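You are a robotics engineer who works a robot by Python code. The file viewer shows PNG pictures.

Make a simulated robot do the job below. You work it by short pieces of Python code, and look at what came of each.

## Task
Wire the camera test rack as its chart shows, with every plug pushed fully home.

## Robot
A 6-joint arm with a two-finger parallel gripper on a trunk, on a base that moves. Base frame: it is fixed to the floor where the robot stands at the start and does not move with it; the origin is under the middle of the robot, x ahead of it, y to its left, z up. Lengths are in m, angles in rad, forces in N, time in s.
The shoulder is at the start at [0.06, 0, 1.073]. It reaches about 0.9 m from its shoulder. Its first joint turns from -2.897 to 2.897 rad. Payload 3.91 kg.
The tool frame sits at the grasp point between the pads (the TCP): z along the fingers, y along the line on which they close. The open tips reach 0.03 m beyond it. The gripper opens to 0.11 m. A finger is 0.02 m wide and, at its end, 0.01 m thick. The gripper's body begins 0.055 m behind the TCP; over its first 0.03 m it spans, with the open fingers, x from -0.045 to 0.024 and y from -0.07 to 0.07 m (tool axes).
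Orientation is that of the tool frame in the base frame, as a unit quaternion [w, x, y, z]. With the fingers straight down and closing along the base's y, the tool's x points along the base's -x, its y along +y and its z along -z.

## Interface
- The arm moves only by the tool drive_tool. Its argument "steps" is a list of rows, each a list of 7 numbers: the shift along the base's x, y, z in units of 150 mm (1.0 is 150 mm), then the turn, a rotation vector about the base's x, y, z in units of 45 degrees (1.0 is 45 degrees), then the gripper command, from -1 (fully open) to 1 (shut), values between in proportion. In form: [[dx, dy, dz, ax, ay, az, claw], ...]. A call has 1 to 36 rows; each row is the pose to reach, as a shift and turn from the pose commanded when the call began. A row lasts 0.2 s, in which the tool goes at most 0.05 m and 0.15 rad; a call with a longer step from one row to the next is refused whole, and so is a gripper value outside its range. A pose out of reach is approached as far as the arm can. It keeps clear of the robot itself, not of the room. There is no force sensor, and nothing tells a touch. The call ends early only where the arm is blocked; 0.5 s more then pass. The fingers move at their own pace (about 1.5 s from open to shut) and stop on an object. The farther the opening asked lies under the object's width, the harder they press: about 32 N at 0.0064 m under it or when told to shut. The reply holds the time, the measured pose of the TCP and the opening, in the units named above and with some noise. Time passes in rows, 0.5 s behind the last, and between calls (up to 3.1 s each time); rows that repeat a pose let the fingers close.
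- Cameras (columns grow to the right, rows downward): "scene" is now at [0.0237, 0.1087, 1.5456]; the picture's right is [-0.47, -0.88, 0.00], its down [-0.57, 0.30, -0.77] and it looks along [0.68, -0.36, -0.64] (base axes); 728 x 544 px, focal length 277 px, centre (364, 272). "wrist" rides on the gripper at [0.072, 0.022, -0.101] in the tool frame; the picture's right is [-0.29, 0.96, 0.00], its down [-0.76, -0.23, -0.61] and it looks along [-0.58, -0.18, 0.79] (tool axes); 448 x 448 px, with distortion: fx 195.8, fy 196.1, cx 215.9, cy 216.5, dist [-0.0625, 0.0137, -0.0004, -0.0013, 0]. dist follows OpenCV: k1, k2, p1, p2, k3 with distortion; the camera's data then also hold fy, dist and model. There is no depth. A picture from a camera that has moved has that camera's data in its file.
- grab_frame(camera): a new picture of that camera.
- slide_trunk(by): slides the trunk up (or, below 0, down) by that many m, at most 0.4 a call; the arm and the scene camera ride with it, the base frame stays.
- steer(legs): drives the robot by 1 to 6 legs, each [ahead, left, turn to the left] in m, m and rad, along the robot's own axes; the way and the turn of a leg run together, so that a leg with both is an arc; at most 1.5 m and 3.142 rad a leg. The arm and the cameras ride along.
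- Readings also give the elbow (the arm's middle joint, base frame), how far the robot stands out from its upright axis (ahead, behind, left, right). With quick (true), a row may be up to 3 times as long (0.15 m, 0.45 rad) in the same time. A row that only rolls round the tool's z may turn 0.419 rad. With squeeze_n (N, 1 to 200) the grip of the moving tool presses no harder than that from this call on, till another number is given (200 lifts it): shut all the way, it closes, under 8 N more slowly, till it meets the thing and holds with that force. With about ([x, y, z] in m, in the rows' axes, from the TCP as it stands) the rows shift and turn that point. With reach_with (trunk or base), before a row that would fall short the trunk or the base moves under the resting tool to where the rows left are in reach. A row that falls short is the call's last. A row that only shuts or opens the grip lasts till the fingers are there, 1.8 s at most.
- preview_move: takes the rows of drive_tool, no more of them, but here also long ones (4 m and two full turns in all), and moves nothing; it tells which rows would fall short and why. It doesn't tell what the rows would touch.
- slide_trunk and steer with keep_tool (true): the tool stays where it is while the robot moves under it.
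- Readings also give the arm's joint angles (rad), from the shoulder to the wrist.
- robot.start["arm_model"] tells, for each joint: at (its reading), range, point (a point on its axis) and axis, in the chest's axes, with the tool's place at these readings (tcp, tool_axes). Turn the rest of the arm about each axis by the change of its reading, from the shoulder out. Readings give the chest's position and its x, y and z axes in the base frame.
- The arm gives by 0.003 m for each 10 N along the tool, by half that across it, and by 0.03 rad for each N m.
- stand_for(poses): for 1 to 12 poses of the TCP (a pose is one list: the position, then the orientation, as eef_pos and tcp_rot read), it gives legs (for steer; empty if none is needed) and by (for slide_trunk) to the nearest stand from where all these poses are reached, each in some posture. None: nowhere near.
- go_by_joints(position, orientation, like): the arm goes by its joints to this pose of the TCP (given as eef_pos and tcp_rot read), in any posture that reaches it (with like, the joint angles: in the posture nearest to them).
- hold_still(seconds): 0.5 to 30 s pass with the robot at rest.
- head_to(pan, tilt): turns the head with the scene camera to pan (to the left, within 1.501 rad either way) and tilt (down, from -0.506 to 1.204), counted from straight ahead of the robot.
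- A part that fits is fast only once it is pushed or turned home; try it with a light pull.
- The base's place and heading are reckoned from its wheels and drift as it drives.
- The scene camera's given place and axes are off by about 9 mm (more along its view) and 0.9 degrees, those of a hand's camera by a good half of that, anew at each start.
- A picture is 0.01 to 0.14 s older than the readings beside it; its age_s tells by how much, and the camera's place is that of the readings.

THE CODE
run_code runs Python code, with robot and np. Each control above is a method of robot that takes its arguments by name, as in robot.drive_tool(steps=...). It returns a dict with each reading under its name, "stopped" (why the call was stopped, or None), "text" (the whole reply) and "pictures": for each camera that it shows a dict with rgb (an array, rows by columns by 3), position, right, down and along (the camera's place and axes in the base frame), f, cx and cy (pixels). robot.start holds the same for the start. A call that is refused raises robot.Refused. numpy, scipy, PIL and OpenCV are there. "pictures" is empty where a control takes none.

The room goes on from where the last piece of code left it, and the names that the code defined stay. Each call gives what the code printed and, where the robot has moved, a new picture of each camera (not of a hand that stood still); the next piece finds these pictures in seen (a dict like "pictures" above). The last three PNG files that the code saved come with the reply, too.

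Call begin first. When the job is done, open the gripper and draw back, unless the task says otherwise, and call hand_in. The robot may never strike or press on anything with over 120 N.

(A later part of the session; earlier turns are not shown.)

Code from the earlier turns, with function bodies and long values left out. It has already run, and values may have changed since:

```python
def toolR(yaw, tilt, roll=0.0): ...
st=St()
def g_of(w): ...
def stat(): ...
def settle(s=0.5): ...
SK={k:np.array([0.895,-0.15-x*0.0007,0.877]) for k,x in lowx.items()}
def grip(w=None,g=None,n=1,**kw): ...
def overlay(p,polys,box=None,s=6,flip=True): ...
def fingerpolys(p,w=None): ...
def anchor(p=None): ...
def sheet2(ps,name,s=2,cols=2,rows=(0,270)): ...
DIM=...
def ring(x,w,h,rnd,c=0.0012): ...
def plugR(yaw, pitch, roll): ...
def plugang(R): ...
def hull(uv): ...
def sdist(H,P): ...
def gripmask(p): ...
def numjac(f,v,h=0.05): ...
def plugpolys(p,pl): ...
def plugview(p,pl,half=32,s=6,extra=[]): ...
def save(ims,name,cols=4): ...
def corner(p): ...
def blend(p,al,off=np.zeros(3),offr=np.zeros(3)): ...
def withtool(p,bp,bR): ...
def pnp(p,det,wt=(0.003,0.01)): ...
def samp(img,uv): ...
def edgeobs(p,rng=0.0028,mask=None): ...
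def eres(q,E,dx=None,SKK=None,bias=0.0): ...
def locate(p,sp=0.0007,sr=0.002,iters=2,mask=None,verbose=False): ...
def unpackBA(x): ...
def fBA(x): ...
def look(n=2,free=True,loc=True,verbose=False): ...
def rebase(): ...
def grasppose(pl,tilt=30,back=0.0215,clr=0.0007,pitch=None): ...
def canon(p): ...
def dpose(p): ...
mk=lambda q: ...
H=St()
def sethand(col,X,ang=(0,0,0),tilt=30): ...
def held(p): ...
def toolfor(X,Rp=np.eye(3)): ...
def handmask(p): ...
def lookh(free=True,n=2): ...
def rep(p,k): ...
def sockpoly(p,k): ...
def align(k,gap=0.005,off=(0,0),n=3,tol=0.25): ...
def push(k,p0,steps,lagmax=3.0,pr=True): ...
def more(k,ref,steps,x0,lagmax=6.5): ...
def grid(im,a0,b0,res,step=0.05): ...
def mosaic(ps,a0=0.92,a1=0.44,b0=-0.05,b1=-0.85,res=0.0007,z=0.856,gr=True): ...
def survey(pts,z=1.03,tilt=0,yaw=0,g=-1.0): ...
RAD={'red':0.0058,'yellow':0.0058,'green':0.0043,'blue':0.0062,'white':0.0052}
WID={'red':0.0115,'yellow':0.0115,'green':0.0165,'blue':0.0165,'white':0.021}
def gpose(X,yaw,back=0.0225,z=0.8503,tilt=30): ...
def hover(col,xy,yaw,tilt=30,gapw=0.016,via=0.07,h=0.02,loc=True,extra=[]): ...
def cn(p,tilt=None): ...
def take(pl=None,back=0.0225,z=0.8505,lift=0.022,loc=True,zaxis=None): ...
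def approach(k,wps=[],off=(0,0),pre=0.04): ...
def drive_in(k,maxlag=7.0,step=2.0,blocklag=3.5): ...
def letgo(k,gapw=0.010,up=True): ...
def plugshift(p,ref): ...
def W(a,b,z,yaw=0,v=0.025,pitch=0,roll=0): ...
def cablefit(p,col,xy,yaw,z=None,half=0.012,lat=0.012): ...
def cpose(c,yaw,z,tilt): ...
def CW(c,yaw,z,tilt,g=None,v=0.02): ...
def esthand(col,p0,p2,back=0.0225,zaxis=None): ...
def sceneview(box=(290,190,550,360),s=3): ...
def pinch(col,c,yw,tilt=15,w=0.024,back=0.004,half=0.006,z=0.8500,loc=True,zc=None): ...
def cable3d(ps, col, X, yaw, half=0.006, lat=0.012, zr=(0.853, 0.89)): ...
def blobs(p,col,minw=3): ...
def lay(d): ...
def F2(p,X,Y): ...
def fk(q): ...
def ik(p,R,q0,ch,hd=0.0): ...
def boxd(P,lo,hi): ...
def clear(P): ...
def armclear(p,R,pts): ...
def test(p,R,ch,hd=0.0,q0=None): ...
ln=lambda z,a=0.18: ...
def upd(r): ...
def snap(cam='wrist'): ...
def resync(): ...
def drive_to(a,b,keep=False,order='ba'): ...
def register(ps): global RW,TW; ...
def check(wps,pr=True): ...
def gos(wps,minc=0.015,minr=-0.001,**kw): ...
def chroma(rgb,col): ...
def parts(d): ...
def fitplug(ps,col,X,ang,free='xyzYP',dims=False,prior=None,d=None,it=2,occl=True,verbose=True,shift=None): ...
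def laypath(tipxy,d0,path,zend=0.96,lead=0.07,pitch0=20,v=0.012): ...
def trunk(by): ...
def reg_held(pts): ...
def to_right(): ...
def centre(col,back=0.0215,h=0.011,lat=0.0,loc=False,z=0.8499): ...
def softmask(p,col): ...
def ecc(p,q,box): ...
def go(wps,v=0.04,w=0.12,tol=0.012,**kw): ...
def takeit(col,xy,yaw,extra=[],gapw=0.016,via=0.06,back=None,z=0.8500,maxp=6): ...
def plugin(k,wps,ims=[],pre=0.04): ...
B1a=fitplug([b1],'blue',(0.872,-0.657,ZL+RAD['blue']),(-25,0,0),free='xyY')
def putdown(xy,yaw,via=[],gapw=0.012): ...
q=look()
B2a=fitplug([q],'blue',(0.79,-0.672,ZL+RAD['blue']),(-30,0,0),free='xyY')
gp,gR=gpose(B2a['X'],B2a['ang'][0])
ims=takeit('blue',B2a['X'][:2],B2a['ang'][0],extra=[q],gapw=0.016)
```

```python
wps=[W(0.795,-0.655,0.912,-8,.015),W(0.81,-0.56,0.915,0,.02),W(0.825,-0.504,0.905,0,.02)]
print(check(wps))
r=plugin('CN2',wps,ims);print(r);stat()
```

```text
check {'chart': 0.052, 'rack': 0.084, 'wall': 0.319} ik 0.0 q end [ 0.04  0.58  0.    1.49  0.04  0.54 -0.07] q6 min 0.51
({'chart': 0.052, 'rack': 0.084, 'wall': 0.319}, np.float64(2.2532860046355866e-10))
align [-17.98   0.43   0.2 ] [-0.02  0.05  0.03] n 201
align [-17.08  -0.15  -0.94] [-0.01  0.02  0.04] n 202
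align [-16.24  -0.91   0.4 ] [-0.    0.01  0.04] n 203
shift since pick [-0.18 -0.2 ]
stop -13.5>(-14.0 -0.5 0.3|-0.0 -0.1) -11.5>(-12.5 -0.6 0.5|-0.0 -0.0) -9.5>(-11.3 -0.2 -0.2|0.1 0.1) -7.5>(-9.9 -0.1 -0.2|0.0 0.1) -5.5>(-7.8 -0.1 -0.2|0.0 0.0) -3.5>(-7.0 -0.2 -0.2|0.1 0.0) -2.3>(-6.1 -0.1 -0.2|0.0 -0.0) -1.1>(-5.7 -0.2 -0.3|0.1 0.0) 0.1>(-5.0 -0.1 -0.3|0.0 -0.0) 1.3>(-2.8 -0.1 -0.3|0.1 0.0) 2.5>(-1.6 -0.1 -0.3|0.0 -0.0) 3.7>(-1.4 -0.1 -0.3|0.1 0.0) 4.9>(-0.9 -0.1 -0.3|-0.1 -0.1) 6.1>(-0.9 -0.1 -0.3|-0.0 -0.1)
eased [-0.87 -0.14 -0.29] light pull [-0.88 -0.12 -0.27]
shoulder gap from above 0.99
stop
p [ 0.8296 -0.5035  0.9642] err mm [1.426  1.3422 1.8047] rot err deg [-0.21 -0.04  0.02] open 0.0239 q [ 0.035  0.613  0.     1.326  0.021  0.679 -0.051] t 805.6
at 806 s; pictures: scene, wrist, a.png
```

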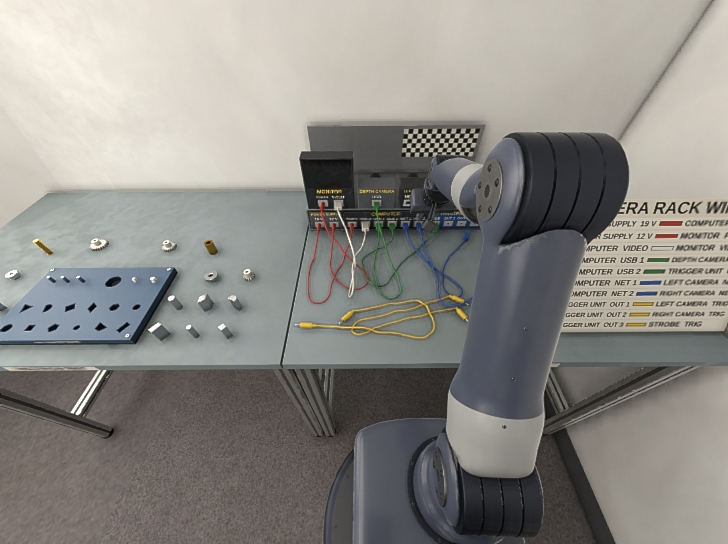

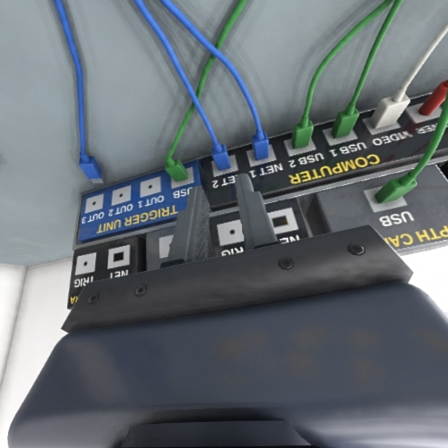

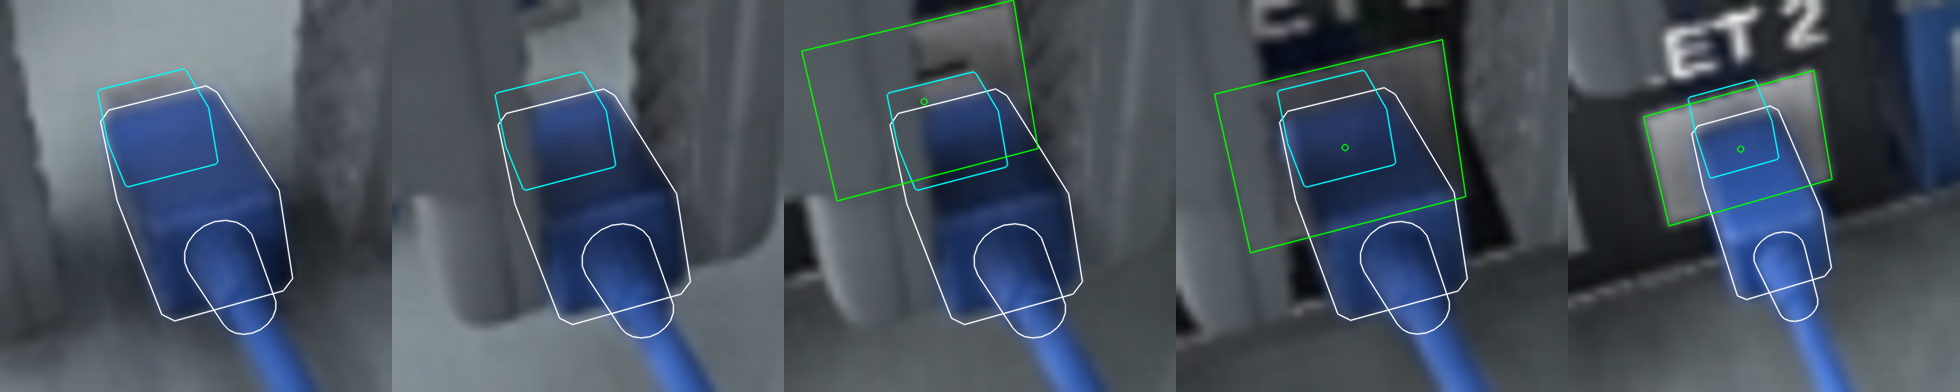

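```python
go([(st.cp+[-0.05,0,0.04],None)])
wps=[((0.76,-0.62,1.03),toolR(0,10),g_of(0.05))]
gos(wps);s1=look(n=1)
gos([((0.66,-0.56,1.03),toolR(0,0))]);s2=look(n=1)
gos([((0.62,-0.36,1.03),toolR(0,0))]);s3=look(n=1)
m=mosaic([s1,s2,s3],0.92,0.44,-0.10,-0.85);save([m],'m.png',1)
B1a=fitplug([s1],'blue',B1a['X'],B1a['ang'],free='xyY');B2b=fitplug([s1],'blue',(0.793,-0.728,0.8585),(0,0,0),free='xyY')
```

```text
check {'chart': 0.064, 'rack': 0.122, 'wall': 0.332} ik 0.0 q end [ 0.27  0.57  0.    1.11  0.05  1.29 -0.28] q6 min 0.86
check {'chart': 0.064, 'rack': 0.146, 'wall': 0.354} ik 0.0 q end [ 0.17  0.36  0.    1.39 -0.    1.38 -0.18] q6 min 1.31
few edges
check {'chart': 0.133, 'rack': 0.208, 'wall': 0.423} ik 0.0 q end [-0.32  0.3   0.    1.48 -0.    1.37  0.32] q6 min 1.36
few edges
blue X [ 867.19 -657.29  858.5 ] ang [-27.1   0.    0. ] {} rms 0.128 views 1 sh []
blue X [ 793.83 -730.5   858.5 ] ang [-11.4   0.    0. ] {} rms 0.086 views 1 sh []
at 811 s; pictures: scene, wrist, m.png
```

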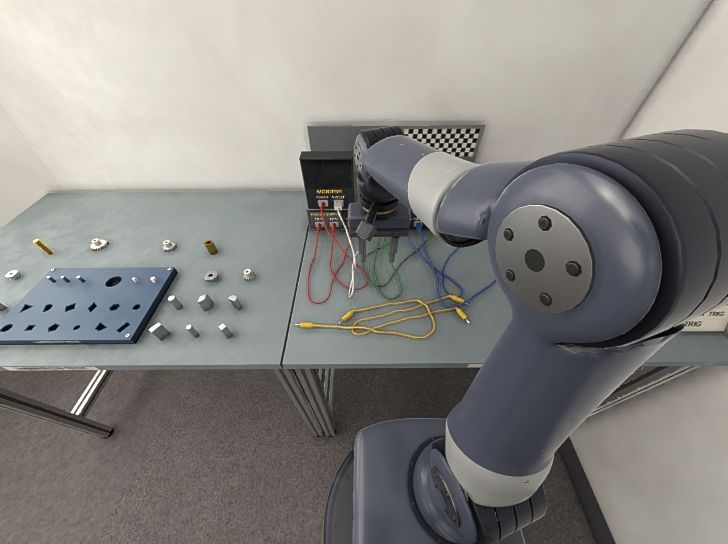

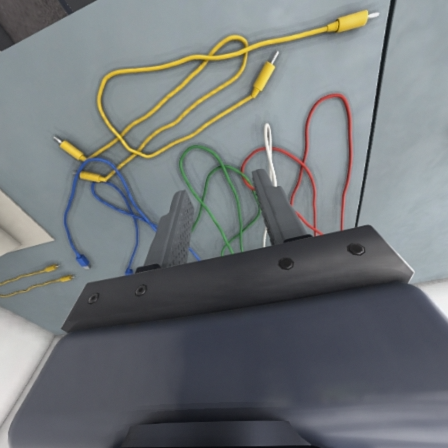

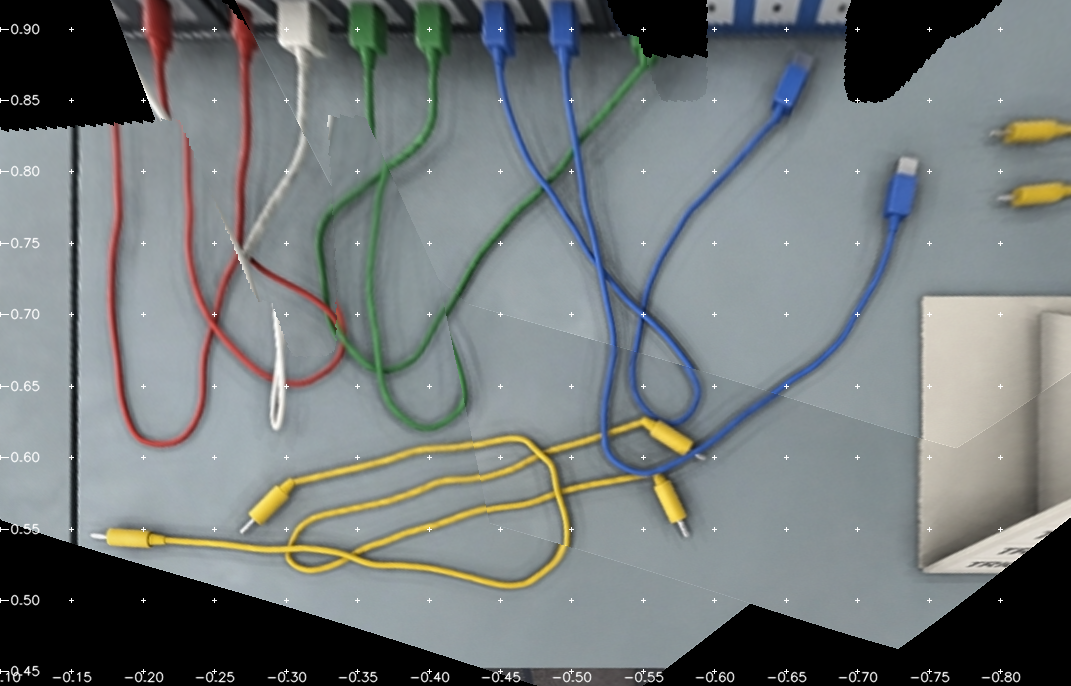

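```python
gp,gR=gpose(B1a['X'],B1a['ang'][0],back=0.0215)
gos([((0.74,-0.60,1.0),toolR(-20,25),g_of(0.03))])
print(check([(gp+[0,0,0.06],gR),(gp,gR)]))
p1,pl=hover('blue',B1a['X'][:2],B1a['ang'][0],extra=[s1],gapw=0.016,via=0.05)
ims=[plugview(p1,pl,28,7)];save(ims,'a.png')
```

```text
check {'chart': 0.081, 'rack': 0.127, 'wall': 0.346} ik 0.0 q end [ 0.2   0.41  0.    1.48 -0.09  0.82  0.19] q6 min 0.82
check {'chart': 0.087, 'rack': 0.006, 'wall': 0.241} ik 0.0 q end [ 0.21  0.81  0.    1.26 -0.24  0.57  0.43] q6 min 0.57
({'chart': 0.087, 'rack': 0.006, 'wall': 0.241}, np.float64(2.9824260070593205e-12))
blue X [ 866.95 -657.11  858.5 ] ang [-26.5   0.    0. ] {} rms 0.127 views 1 sh []
blue X [ 865.72 -656.24  859.39] ang [-26.8  -1.8  -1.7] {} rms 0.124 views 2 sh [-0.   0.  -0.3  0.3]
at 815 s; pictures: scene, wrist, a.png
```

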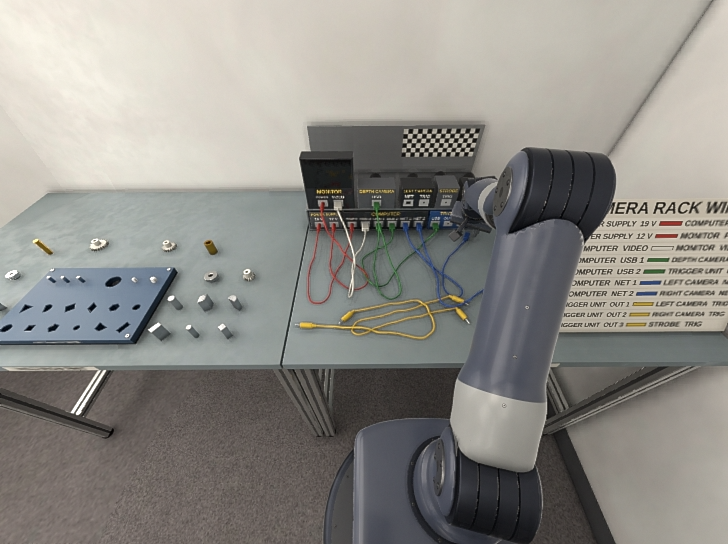

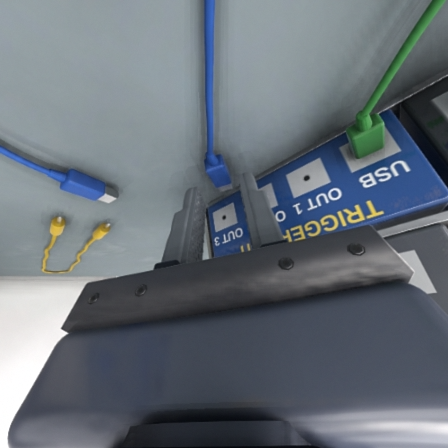

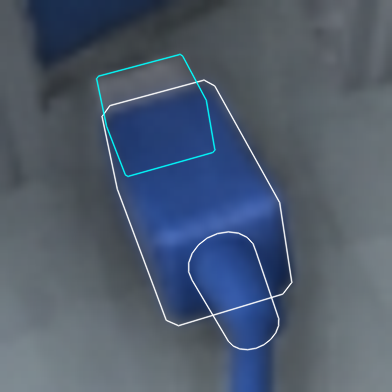

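```python
ims+=take(z=0.8500,back=0.0215);save(ims,'a.png',3);stat()
wps=[W(0.84,-0.645,0.895,-20,.012),W(0.82,-0.60,0.95,-5,.02),W(0.825,-0.50,0.965,0,.02),W(0.835,-0.463,0.96,0,.02)]
print(check(wps))
```

```text
blue X [23.17 -0.4   7.54] ang [-0.5  0.   0. ] {} rms 0.136 views 1 sh []
corner z 0.8505 shift [-1.05  0.85] in hand x,z 23.2 7.2 open 0.0137
p [ 0.8407 -0.6431  0.9036] err mm [-0.576  -0.0898  0.6192] rot err deg [-0.26  0.19 -0.1 ] open 0.0137 q [ 0.211  0.777  0.     1.248 -0.222  0.623  0.398] t 819.1
check {'chart': 0.096, 'rack': 0.02, 'wall': 0.255} ik 0.0 q end [-0.05  0.53  0.    1.39 -0.04  0.7   0.07] q6 min 0.57
({'chart': 0.096, 'rack': 0.02, 'wall': 0.255}, np.float64(2.1482056993791203e-14))
at 819 s; pictures: scene, wrist, a.png
```

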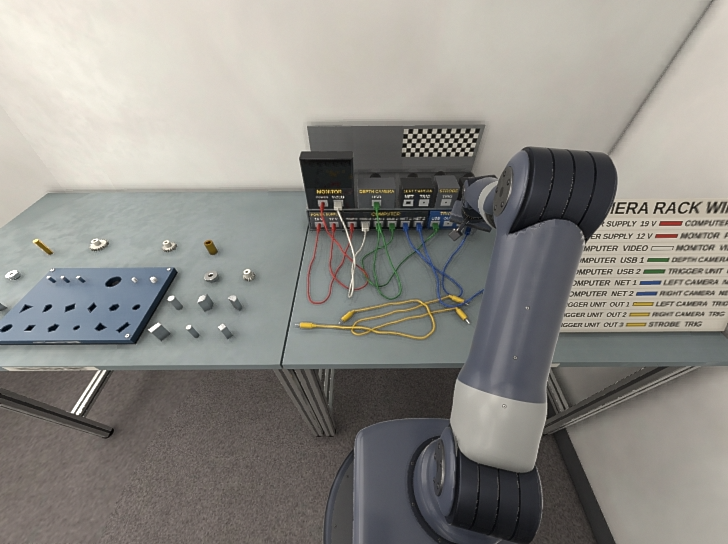

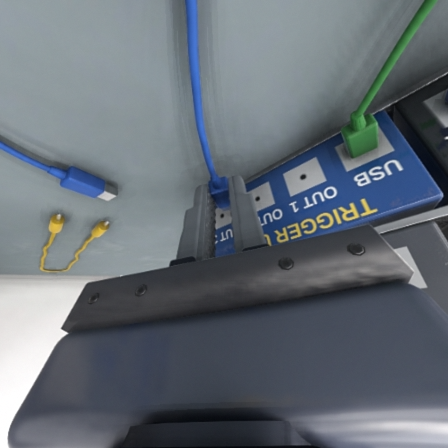

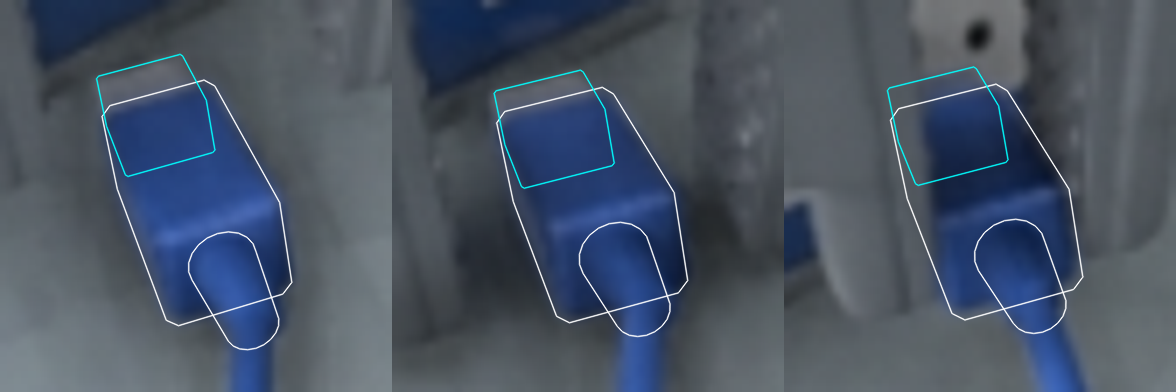

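```python
r=plugin('LNET',wps,ims);print(r);stat()
```

```text
align [-17.56  -1.13   0.36] [ 0.04 -0.03 -0.23] n 375
align [-17.01  -0.06  -0.13] [ 0.02 -0.04 -0.25] n 377
shift since pick [-0.32 -0.07]
stop -13.5>(-14.7 -0.4 0.1|-0.0 -0.0) -11.5>(-12.9 -0.2 0.3|-0.0 -0.0) -9.5>(-11.3 -0.2 0.2|-0.1 -0.0) -7.5>(-9.4 -0.3 0.3|-0.2 -0.1) -5.5>(-8.2 -0.2 0.3|-0.2 -0.0) -3.5>(-7.2 -0.1 0.3|-0.1 -0.0) -2.3>(-6.7 -0.1 0.3|-0.2 -0.0) -1.1>(-5.0 0.1 0.3|-0.0 0.1) 0.1>(-4.0 0.1 0.3|-0.1 -0.0) 1.3>(-2.5 0.1 0.3|-0.2 -0.0) 2.5>(-2.1 0.1 0.3|-0.1 -0.1) 3.7>(-2.1 0.1 0.3|-0.2 -0.1)
eased [-2.12  0.1   0.32] light pull [-2.14  0.1   0.33]
shoulder gap from above 1.58
stop
p [ 0.8256 -0.4616  1.0405] err mm [-1.6398  0.7199  0.0583] rot err deg [-0.18 -0.26 -0.21] open 0.024 q [-0.054  0.529  0.     1.21  -0.042  0.876  0.072] t 833.5
at 834 s; pictures: scene, wrist, a.png
```

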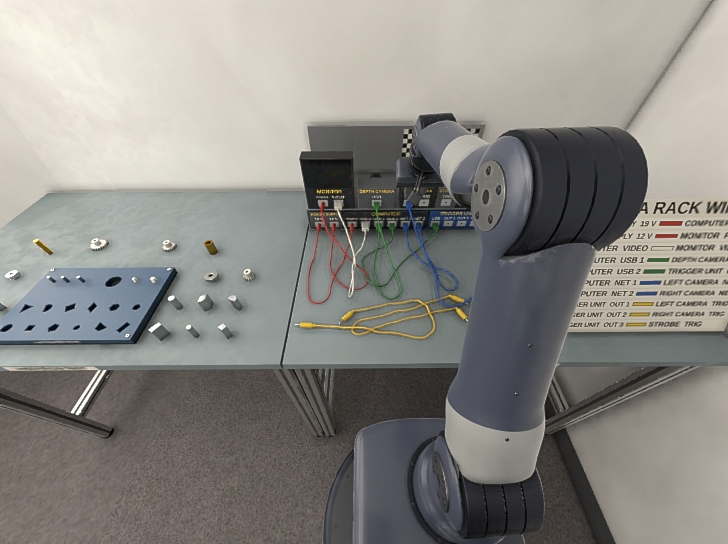

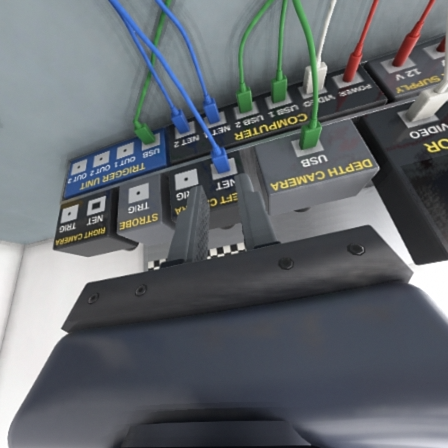

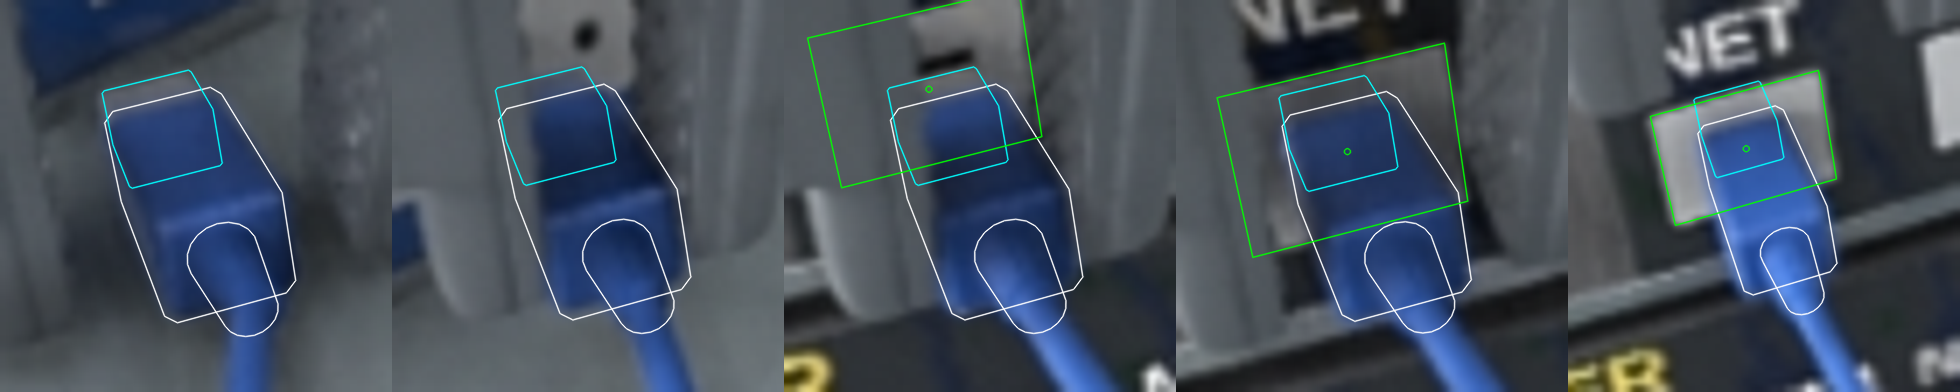

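```python
c_home=st.cp-np.array([-0.035,0,0.06])
go([(c_home+[-0.006,0,0.02],None),(c_home,None)],v=0.012)
pa=look(free=True);print('hand',rep(pa,'LNET')[0].round(2))
grip(g=1.0);settle()
pb=lookh(free=False,n=1);print('gripped',rep(pb,'LNET')[0].round(2),plugshift(pb,H.P0).round(2),st.open)
for dx in (2,4,5.5,7,8):
    go([(c_home+[dx/1e3,0,0],None)],v=0.003);p=lookh(free=False,n=1);print(dx,rep(p,'LNET')[0].round(2),plugshift(p,pb).round(2))
H.lag=7.0;ims=letgo('LNET');save(ims,'a.png',3)
```

```text
hand [-1.85  0.62 -0.16]
gripped [-2.13  0.18  0.08] [-0.16  0.16] 0.0139
2 [-2.12  0.17  0.06] [-0.19 -0.11]
4 [-2.09  0.17  0.04] [-0.14 -0.15]
5.5 [-2.09  0.17  0.03] [-0.   -0.07]
7 [-2.05  0.17  0.02] [ 0.01 -0.09]
8 [-2.03  0.16  0.01] [ 0.01 -0.07]
eased [-2.05  0.16  0.06] light pull [-2.06  0.17  0.08]
shoulder gap from above 1.46
at 843 s; pictures: scene, wrist, a.png
```

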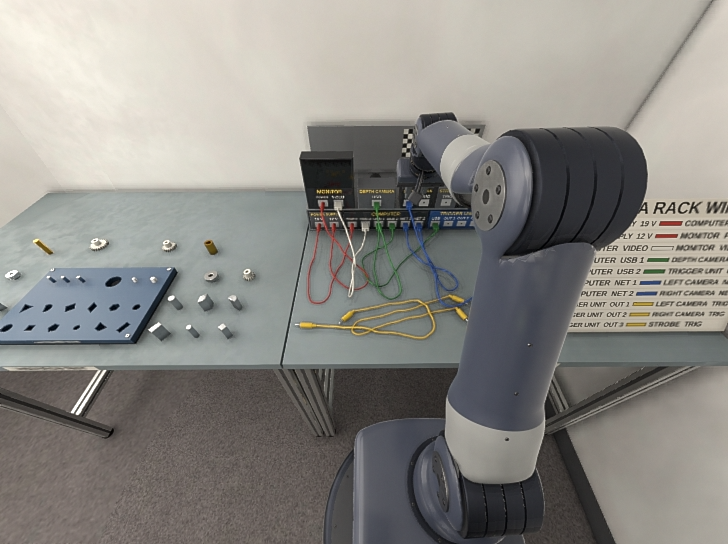

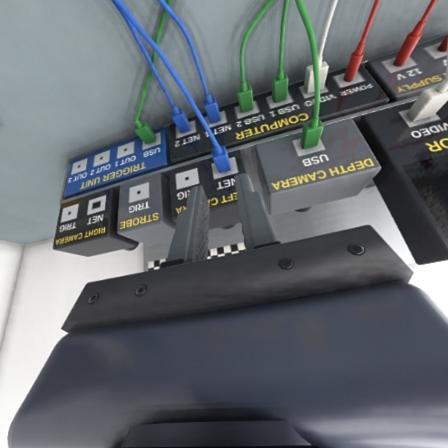

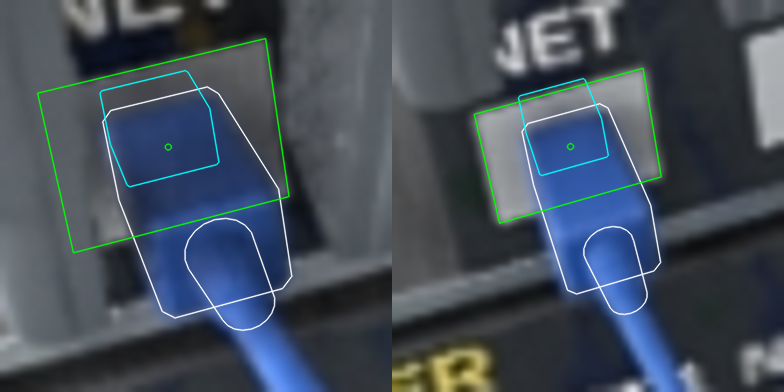

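```python
go([(st.cp+[-0.05,0,0.03],None)])
gos([((0.74,-0.58,1.05),toolR(0,5),g_of(0.05))]);s1=look(n=1)
gos([((0.66,-0.58,1.0),toolR(0,0))]);s2=look(n=1)
m=mosaic([s1,s2],0.92,0.48,-0.35,-0.85,0.0005);save([m],'m.png',1)
B2b=fitplug([s1],'blue',B2b['X'],B2b['ang'],free='xyY')
for tilt in (0,5,10,15,20,30):
    gp,gR=gpose(B2b['X'],B2b['ang'][0],back=0.0215,tilt=tilt)
    gp2,gR2=gpose(SK['RNET'],0,back=0.0215,tilt=tilt,z=SK['RNET'][2]-0.008)
    print(tilt,test(gp,gR,st.chest),test(gp2,gR2,st.chest))
```

```text
check {'chart': 0.094, 'rack': 0.152, 'wall': 0.338} ik 0.0 q end [ 0.19  0.53  0.    1.1   0.02  1.43 -0.2 ] q6 min 1.02
check {'chart': 0.084, 'rack': 0.158, 'wall': 0.363} ik 0.0 q end [ 0.22  0.4   0.    1.43 -0.    1.31 -0.22] q6 min 1.31
few edges
blue X [ 793.29 -730.79  858.5 ] ang [-12.4   0.    0. ] {} rms 0.093 views 1 sh []
0 (np.float64(0.0), array([ 0.42,  0.96,  0.  ,  0.89, -0.  ,  1.29, -0.2 ]), {'chart': 0.004, 'rack': 0.051, 'wall': 0.286}) (np.float64(0.0), array([ 0.23,  1.21,  0.  ,  0.12, -0.  ,  1.81, -0.23]), {'chart': 0.094, 'rack': 0.016, 'wall': 0.194})
5 (np.float64(0.0), array([ 0.43,  0.91,  0.  ,  1.  ,  0.02,  1.15, -0.22]), {'chart': 0.001, 'rack': 0.058, 'wall': 0.293}) (np.float64(0.0), array([ 0.24,  1.07,  0.  ,  0.38,  0.02,  1.6 , -0.24]), {'chart': 0.096, 'rack': 0.019, 'wall': 0.204})
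10 (np.float64(0.0), array([ 0.44,  0.86,  0.  ,  1.1 ,  0.04,  1.02, -0.24]), {'chart': -0.001, 'rack': 0.066, 'wall': 0.301}) (np.float64(0.0), array([ 0.25,  0.98,  0.  ,  0.56,  0.04,  1.43, -0.25]), {'chart': 0.098, 'rack': 0.022, 'wall': 0.215})
15 (np.float64(0.0), array([ 0.44,  0.81,  0.  ,  1.19,  0.08,  0.89, -0.27]), {'chart': -0.002, 'rack': 0.074, 'wall': 0.309}) (np.float64(0.0), array([ 0.26,  0.91,  0.  ,  0.7 ,  0.07,  1.28, -0.27]), {'chart': 0.097, 'rack': 0.025, 'wall': 0.223})
20 (np.float64(0.0), array([ 0.45,  0.77,  0.  ,  1.28,  0.12,  0.75, -0.31]), {'chart': -0.005, 'rack': 0.082, 'wall': 0.317}) (np.float64(0.0), array([ 0.27,  0.85,  0.  ,  0.83,  0.1 ,  1.13, -0.29]), {'chart': 0.093, 'rack': 0.029, 'wall': 0.231})
30 (np.float64(0.0), array([ 0.47,  0.72,  0.  ,  1.44,  0.27,  0.49, -0.46]), {'chart': -0.006, 'rack': 0.099, 'wall': 0.334}) (np.float64(0.0), array([ 0.29,  0.75,  0.  ,  1.04,  0.19,  0.85, -0.37]), {'chart': 0.081, 'rack': 0.038, 'wall': 0.248})
at 846 s; pictures: scene, wrist, m.png
```

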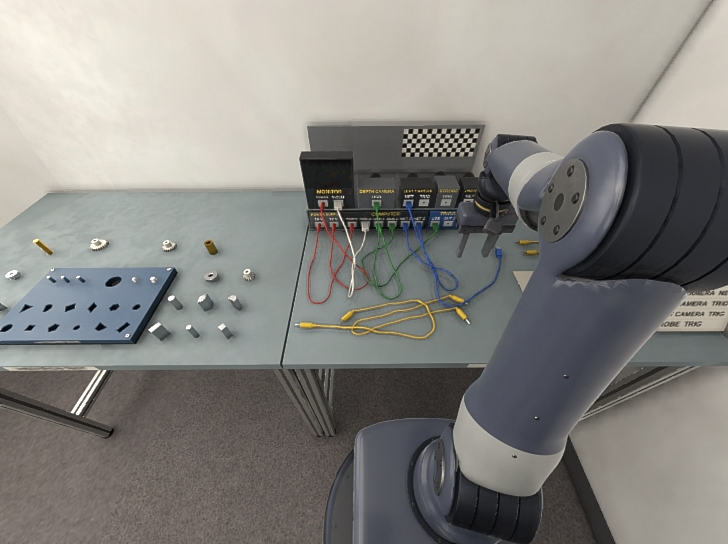

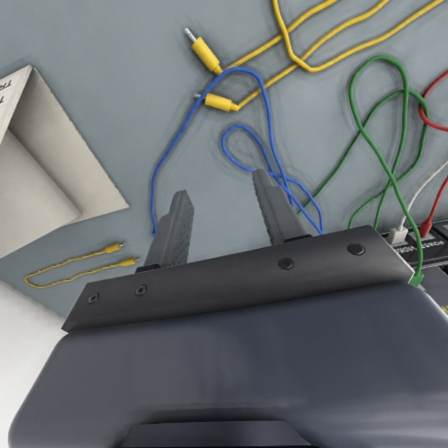

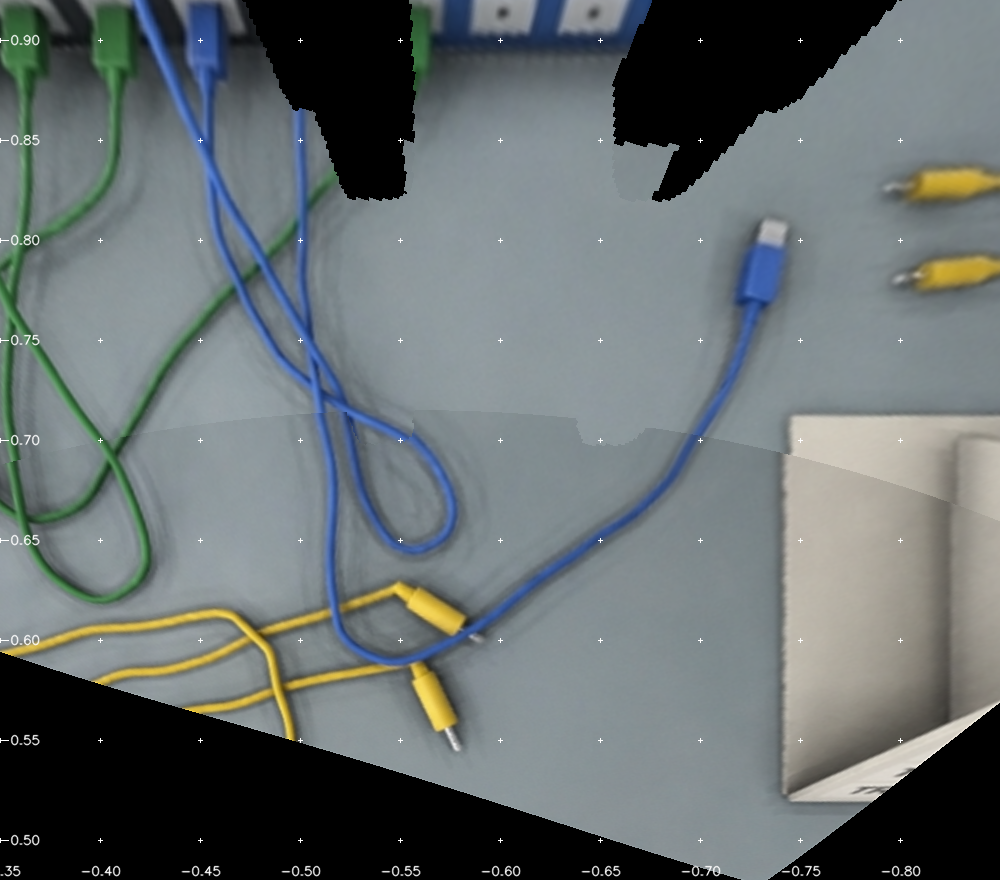

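```python
for cb in (-0.486,-0.40,-0.32,-0.25):
  for ca in (0.18,0.25):
    for cz in (0.976,1.10):
        o=[]
        for tilt in (5,15,30):
            gp,gR=gpose(B2b['X'],B2b['ang'][0],back=0.0215,tilt=tilt)
            e,qq,c=test(gp,gR,np.array([ca,cb,cz]));o.append((tilt,float(e),c['chart'],round(float(qq[5]),2)))
        print(cb,ca,cz,o)
for X,yw in (((0.541,-0.178,0.858),88),((0.549,-0.285,0.858),135)):
    gp,gR=gpose(X,yw);print(test(gp,gR,st.chest))
print(DIM['yellow'],WID['yellow'],RAD['yellow'])
```

```text
-0.486 0.18 0.976 [(5, 0.0, 0.001, 1.15), (15, 0.0, -0.002, 0.88), (30, 0.0, -0.006, 0.49)]
-0.486 0.18 1.1 [(5, 0.0, 0.001, 0.9), (15, 0.0, -0.006, 0.63), (30, 0.0, -0.007, 0.24)]
-0.486 0.25 0.976 [(5, 0.0, 0.004, 1.02), (15, 0.0, -0.001, 0.77), (30, 0.0, -0.005, 0.41)]
-0.486 0.25 1.1 [(5, 0.0, 0.009, 0.75), (15, 0.0, -0.005, 0.49), (30, 0.0, -0.007, 0.18)]
-0.4 0.18 0.976 [(5, 0.0, 0.013, 1.25), (15, 0.0, 0.003, 0.98), (30, 0.0, -0.005, 0.6)]
-0.4 0.18 1.1 [(5, 0.0, 0.009, 1.02), (15, 0.0, 0.001, 0.75), (30, 0.0, -0.005, 0.38)]
-0.4 0.25 0.976 [(5, 0.0, 0.015, 1.11), (15, 0.0, 0.005, 0.87), (30, 0.0, -0.005, 0.54)]
-0.4 0.25 1.1 [(5, 0.0, 0.015, 0.86), (15, 0.0, 0.002, 0.62), (30, 0.0, -0.005, 0.32)]
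-0.32 0.18 0.976 [(5, 0.0, 0.024, 1.42), (15, 0.0, 0.009, 1.12), (30, 0.0, -0.005, 0.74)]
-0.32 0.18 1.1 [(5, 0.0, 0.019, 1.19), (15, 0.0, 0.006, 0.9), (30, 0.0, -0.005, 0.54)]
-0.32 0.25 0.976 [(5, 0.0, 0.024, 1.24), (15, 0.0, 0.01, 0.99), (30, 0.0, -0.005, 0.68)]
-0.32 0.25 1.1 [(5, 0.0, 0.021, 1.01), (15, 0.0, 0.007, 0.76), (30, 0.0, -0.005, 0.47)]
-0.25 0.18 0.976 [(5, 0.063, 0.033, 1.57), (15, 0.0, 0.014, 1.31), (30, 0.0, -0.005, 0.89)]
-0.25 0.18 1.1 [(5, 0.027, 0.029, 1.43), (15, 0.0, 0.012, 1.09), (30, 0.0, -0.005, 0.7)]
-0.25 0.25 0.976 [(5, 0.0, 0.032, 1.4), (15, 0.0, 0.014, 1.14), (30, 0.0, -0.005, 0.81)]
-0.25 0.25 1.1 [(5, 0.0, 0.027, 1.18), (15, 0.0, 0.012, 0.92), (30, 0.0, -0.005, 0.62)]
(np.float64(0.0), array([-0.53,  0.44,  0.  ,  1.91,  0.78,  0.64, -1.61]), {'chart': 0.33, 'rack': 0.277, 'wall': 0.512})
(np.float64(0.0), array([-0.26,  0.59,  0.  ,  1.67,  0.48,  1.21, -2.34]), {'chart': 0.298, 'rack': 0.206, 'wall': 0.435})
{'L': 0.0278, 'w': 0.0121, 'h': 0.0121, 'tl': 0.013, 'tw': 0.0035, 'th': 0.0035, 'round': True} 0.0115 0.0058
at 846 s; pictures: none, as the robot has not moved
```

```python
c,im=pinch('blue',(0.638,-0.515),0,tilt=15,w=0.016,back=0.004,loc=False)
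p=look(loc=False,n=1);save([im,p['rgb']],'a.png',2);stat()
```

```text
cable off -4.0 dyaw 2.6 min 49.0
pinch [ 0.634  -0.519   0.8542] 0.0028
p [ 0.6354 -0.519   0.8834] err mm [-0.4501 -0.0529  1.834 ] rot err deg [ 0.04 -0.09  0.04] open 0.0028 q [ 0.094  0.389  0.     1.895  0.045  0.595 -0.129] t 850.6
at 851 s; pictures: scene, wrist, a.png
```

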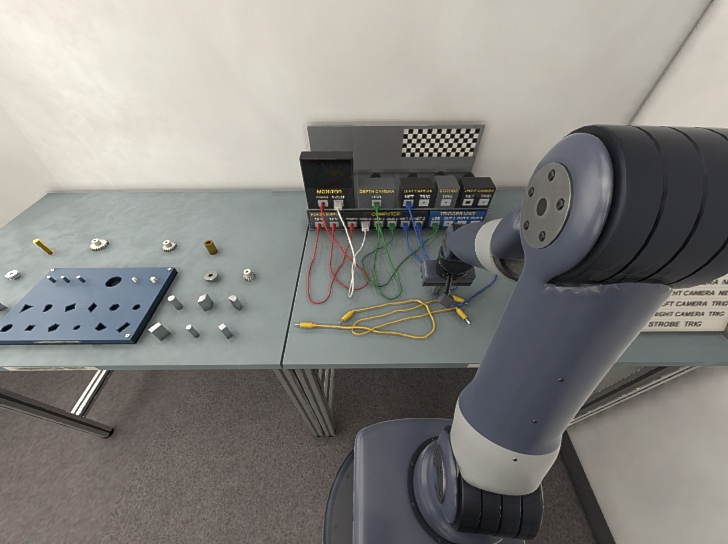

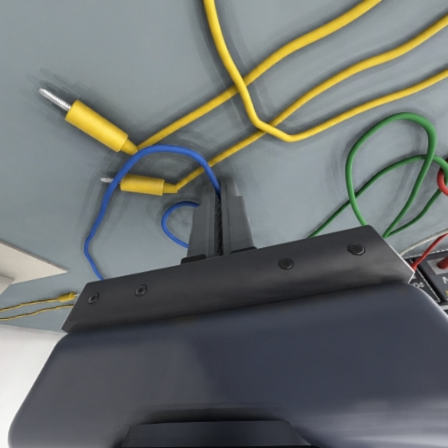

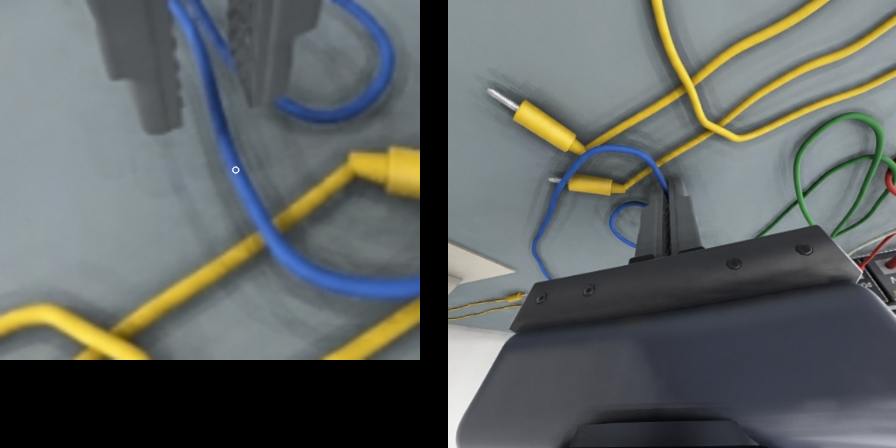

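```python
go([CW((0.645,-0.517,0),0,0.888,15,v=0.01),CW((0.665,-0.47,0),0,0.89,15,v=0.012),CW((0.682,-0.415,0),0,0.89,15,v=0.01)])
p=look(loc=False,n=1);stat()
save([sceneview((380,190,540,340))],'s.png',1)
```

```text
p [ 0.6852 -0.4143  0.9225] err mm [1.3443 0.6953 0.934 ] rot err deg [-0.05  0.05  0.01] open 0.0028 q [-0.182  0.431  0.     1.676 -0.068  0.777  0.225] t 854.0
at 854 s; pictures: scene, wrist, s.png
```

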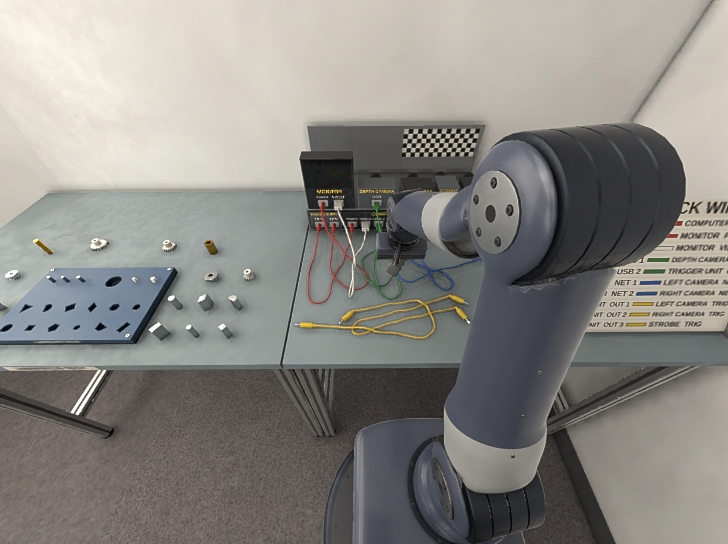

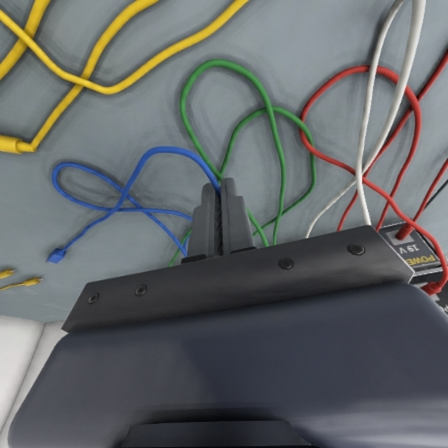

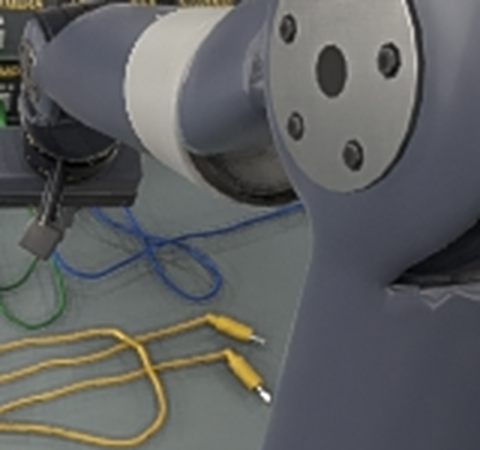

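```python
go([CW((0.682,-0.435,0),0,0.875,15,v=0.01),CW((0.682,-0.44,0),0,0.860,15,v=0.006)])
grip(0.014);go([CW((0.682,-0.44,0),0,0.90,15,v=0.012)])
gos([((0.66,-0.46,1.03),toolR(0,0),g_of(0.05))]);s0=look(n=1)
gos([((0.74,-0.60,1.04),toolR(0,5))]);s1=look(n=1)
gos([((0.62,-0.30,1.03),toolR(0,0))]);s2=look(n=1)
m=mosaic([s0,s1,s2],0.92,0.46,-0.12,-0.85);save([m],'m.png',1)
```

```text
check {'chart': 0.204, 'rack': 0.181, 'wall': 0.416} ik 0.0 q end [-0.06  0.35  0.    1.4  -0.    1.38  0.06] q6 min 0.95
few edges
check {'chart': 0.074, 'rack': 0.145, 'wall': 0.345} ik 0.0 q end [ 0.23  0.55  0.    1.1   0.02  1.41 -0.24] q6 min 1.38
check {'chart': 0.096, 'rack': 0.153, 'wall': 0.355} ik 0.0 q end [-0.45  0.36  0.    1.4  -0.    1.38  0.45] q6 min 1.36
few edges
at 864 s; pictures: scene, wrist, m.png
```

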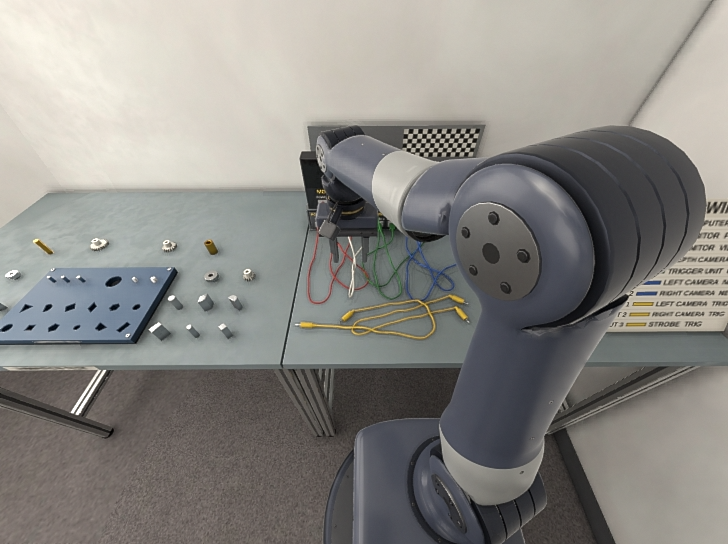

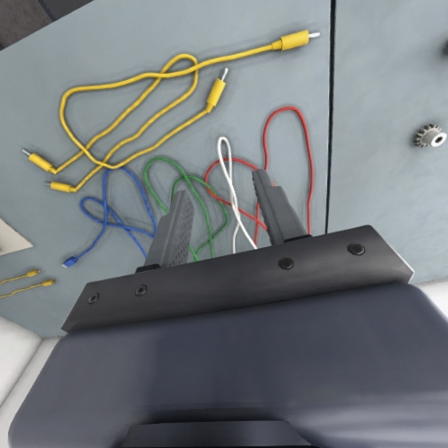

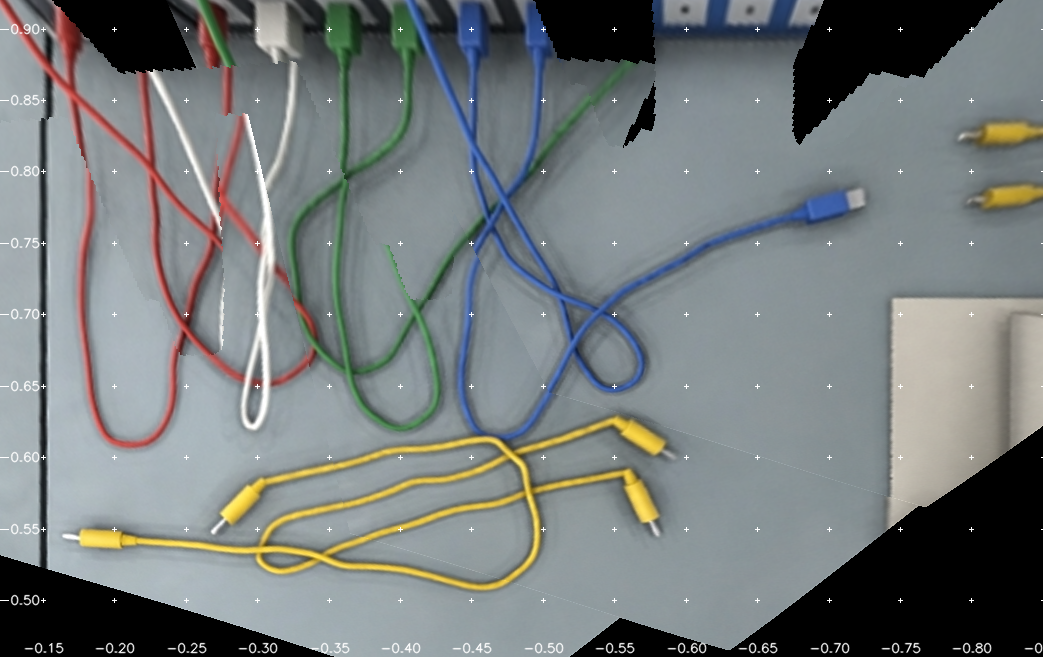

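```python
Y1a=fitplug([s2],'yellow',(0.558,-0.277,0.8575),(138,0,0),free='xyY')
Y1b=fitplug([s2],'yellow',(0.542,-0.177,0.8575),(88,0,0),free='xyY')
B2b=fitplug([s1],'blue',(0.779,-0.712,0.8585),(-76,0,0),free='xyY')
gp,gR=gpose(B2b['X'],B2b['ang'][0]);print('B2b',test(gp,gR,st.chest))
gp,gR=gpose(Y1a['X'],Y1a['ang'][0])
gos([((0.60,-0.30,1.02),toolR(70,10),g_of(0.028)),(gp+[0,0,0.09],gR)])
p1,pl=hover('yellow',Y1a['X'][:2],Y1a['ang'][0],extra=[s2],gapw=0.014,via=0,loc=False)
ims=[plugview(p1,pl,28,7)];save(ims,'a.png');stat()
```

```text
yellow X [ 557.11 -277.36  857.5 ] ang [133.6   0.    0. ] {} rms 0.12 views 1 sh []
yellow X [ 544.   -177.89  857.5 ] ang [86.6  0.   0. ] {} rms 0.075 views 1 sh []
blue X [ 777.52 -708.54  858.5 ] ang [-74.3   0.    0. ] {} rms 0.095 views 1 sh []
B2b (np.float64(0.0), array([ 0.19,  0.79,  0.  ,  1.31, -0.61,  0.89,  1.46]), {'chart': 0.081, 'rack': 0.048, 'wall': 0.283})
check {'chart': 0.295, 'rack': 0.206, 'wall': 0.429} ik 0.0 q end [-0.27  0.45  0.    1.55  0.46  1.42 -2.2 ] q6 min 1.2
yellow X [ 555.65 -279.54  857.5 ] ang [132.9   0.    0. ] {} rms 0.156 views 1 sh []
yellow X [ 556.09 -278.23  856.96] ang [133.5   0.1   0. ] {} rms 0.137 views 2 sh [ 1.4 -0.2  0.9  0.6]
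p [ 0.5763 -0.2968  0.9027] err mm [-0.6474  1.4857  1.4192] rot err deg [ 0.2  -0.01 -0.11] open 0.0258 q [-0.271  0.557  0.     1.634  0.489  1.253 -2.288] t 869.7
at 870 s; pictures: scene, wrist, a.png
```

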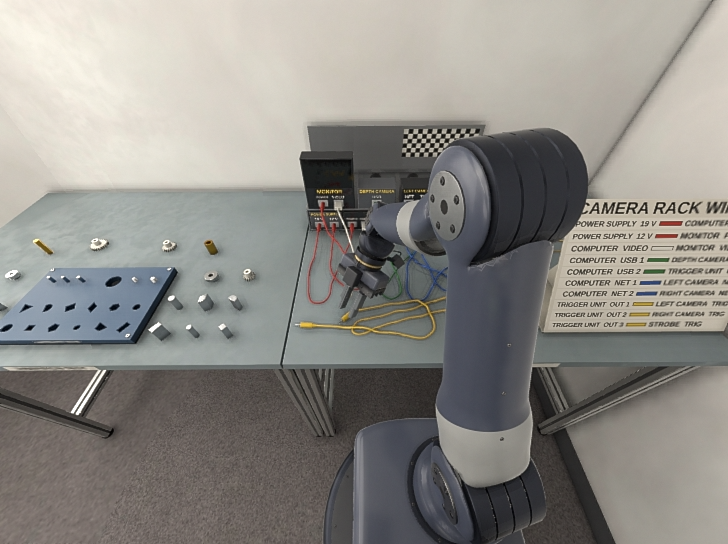

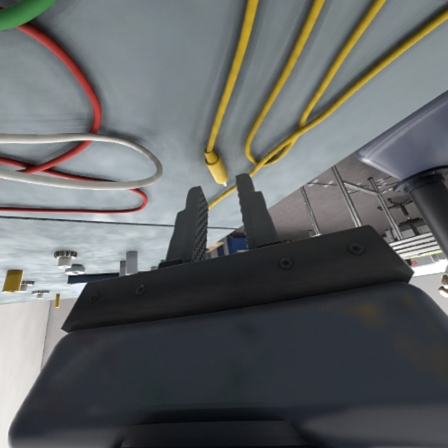

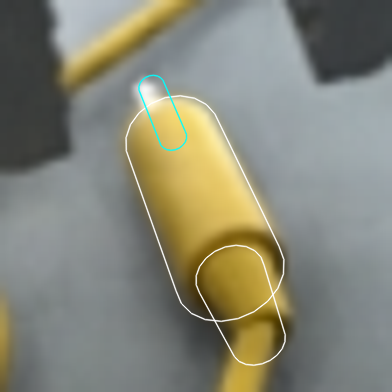

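```python
pp=dict(p1);pp['rgb']=np.repeat((softmask(p1,'yellow')*255).astype(np.uint8)[...,None],3,-1)
f=fitplug([p1,s2,s0],'yellow',pl['X'],pl['ang'],free='xyzY',dims=True)
f2=fitplug([s2],'yellow',Y1b['X'],Y1b['ang'],free='xyY',dims=True)
save([plugview(p1,pl,28,7),plugview(pp,pl,28,7),plugview(s2,Y1a,28,7),plugview(s2,Y1b,28,7)],'a.png',4)
```

```text
yellow X [ 556.46 -277.86  857.32] ang [132.5   0.    0. ] {'L': 27.9, 'w': 11.95} rms 0.148 views 3 sh [ 1.7 -0.6  0.7  0.5  0.9  0.4]
yellow X [ 544.02 -177.89  857.5 ] ang [86.6  0.   0. ] {'L': 27.51, 'w': 12.16} rms 0.074 views 1 sh []
at 870 s; pictures: a.png
```

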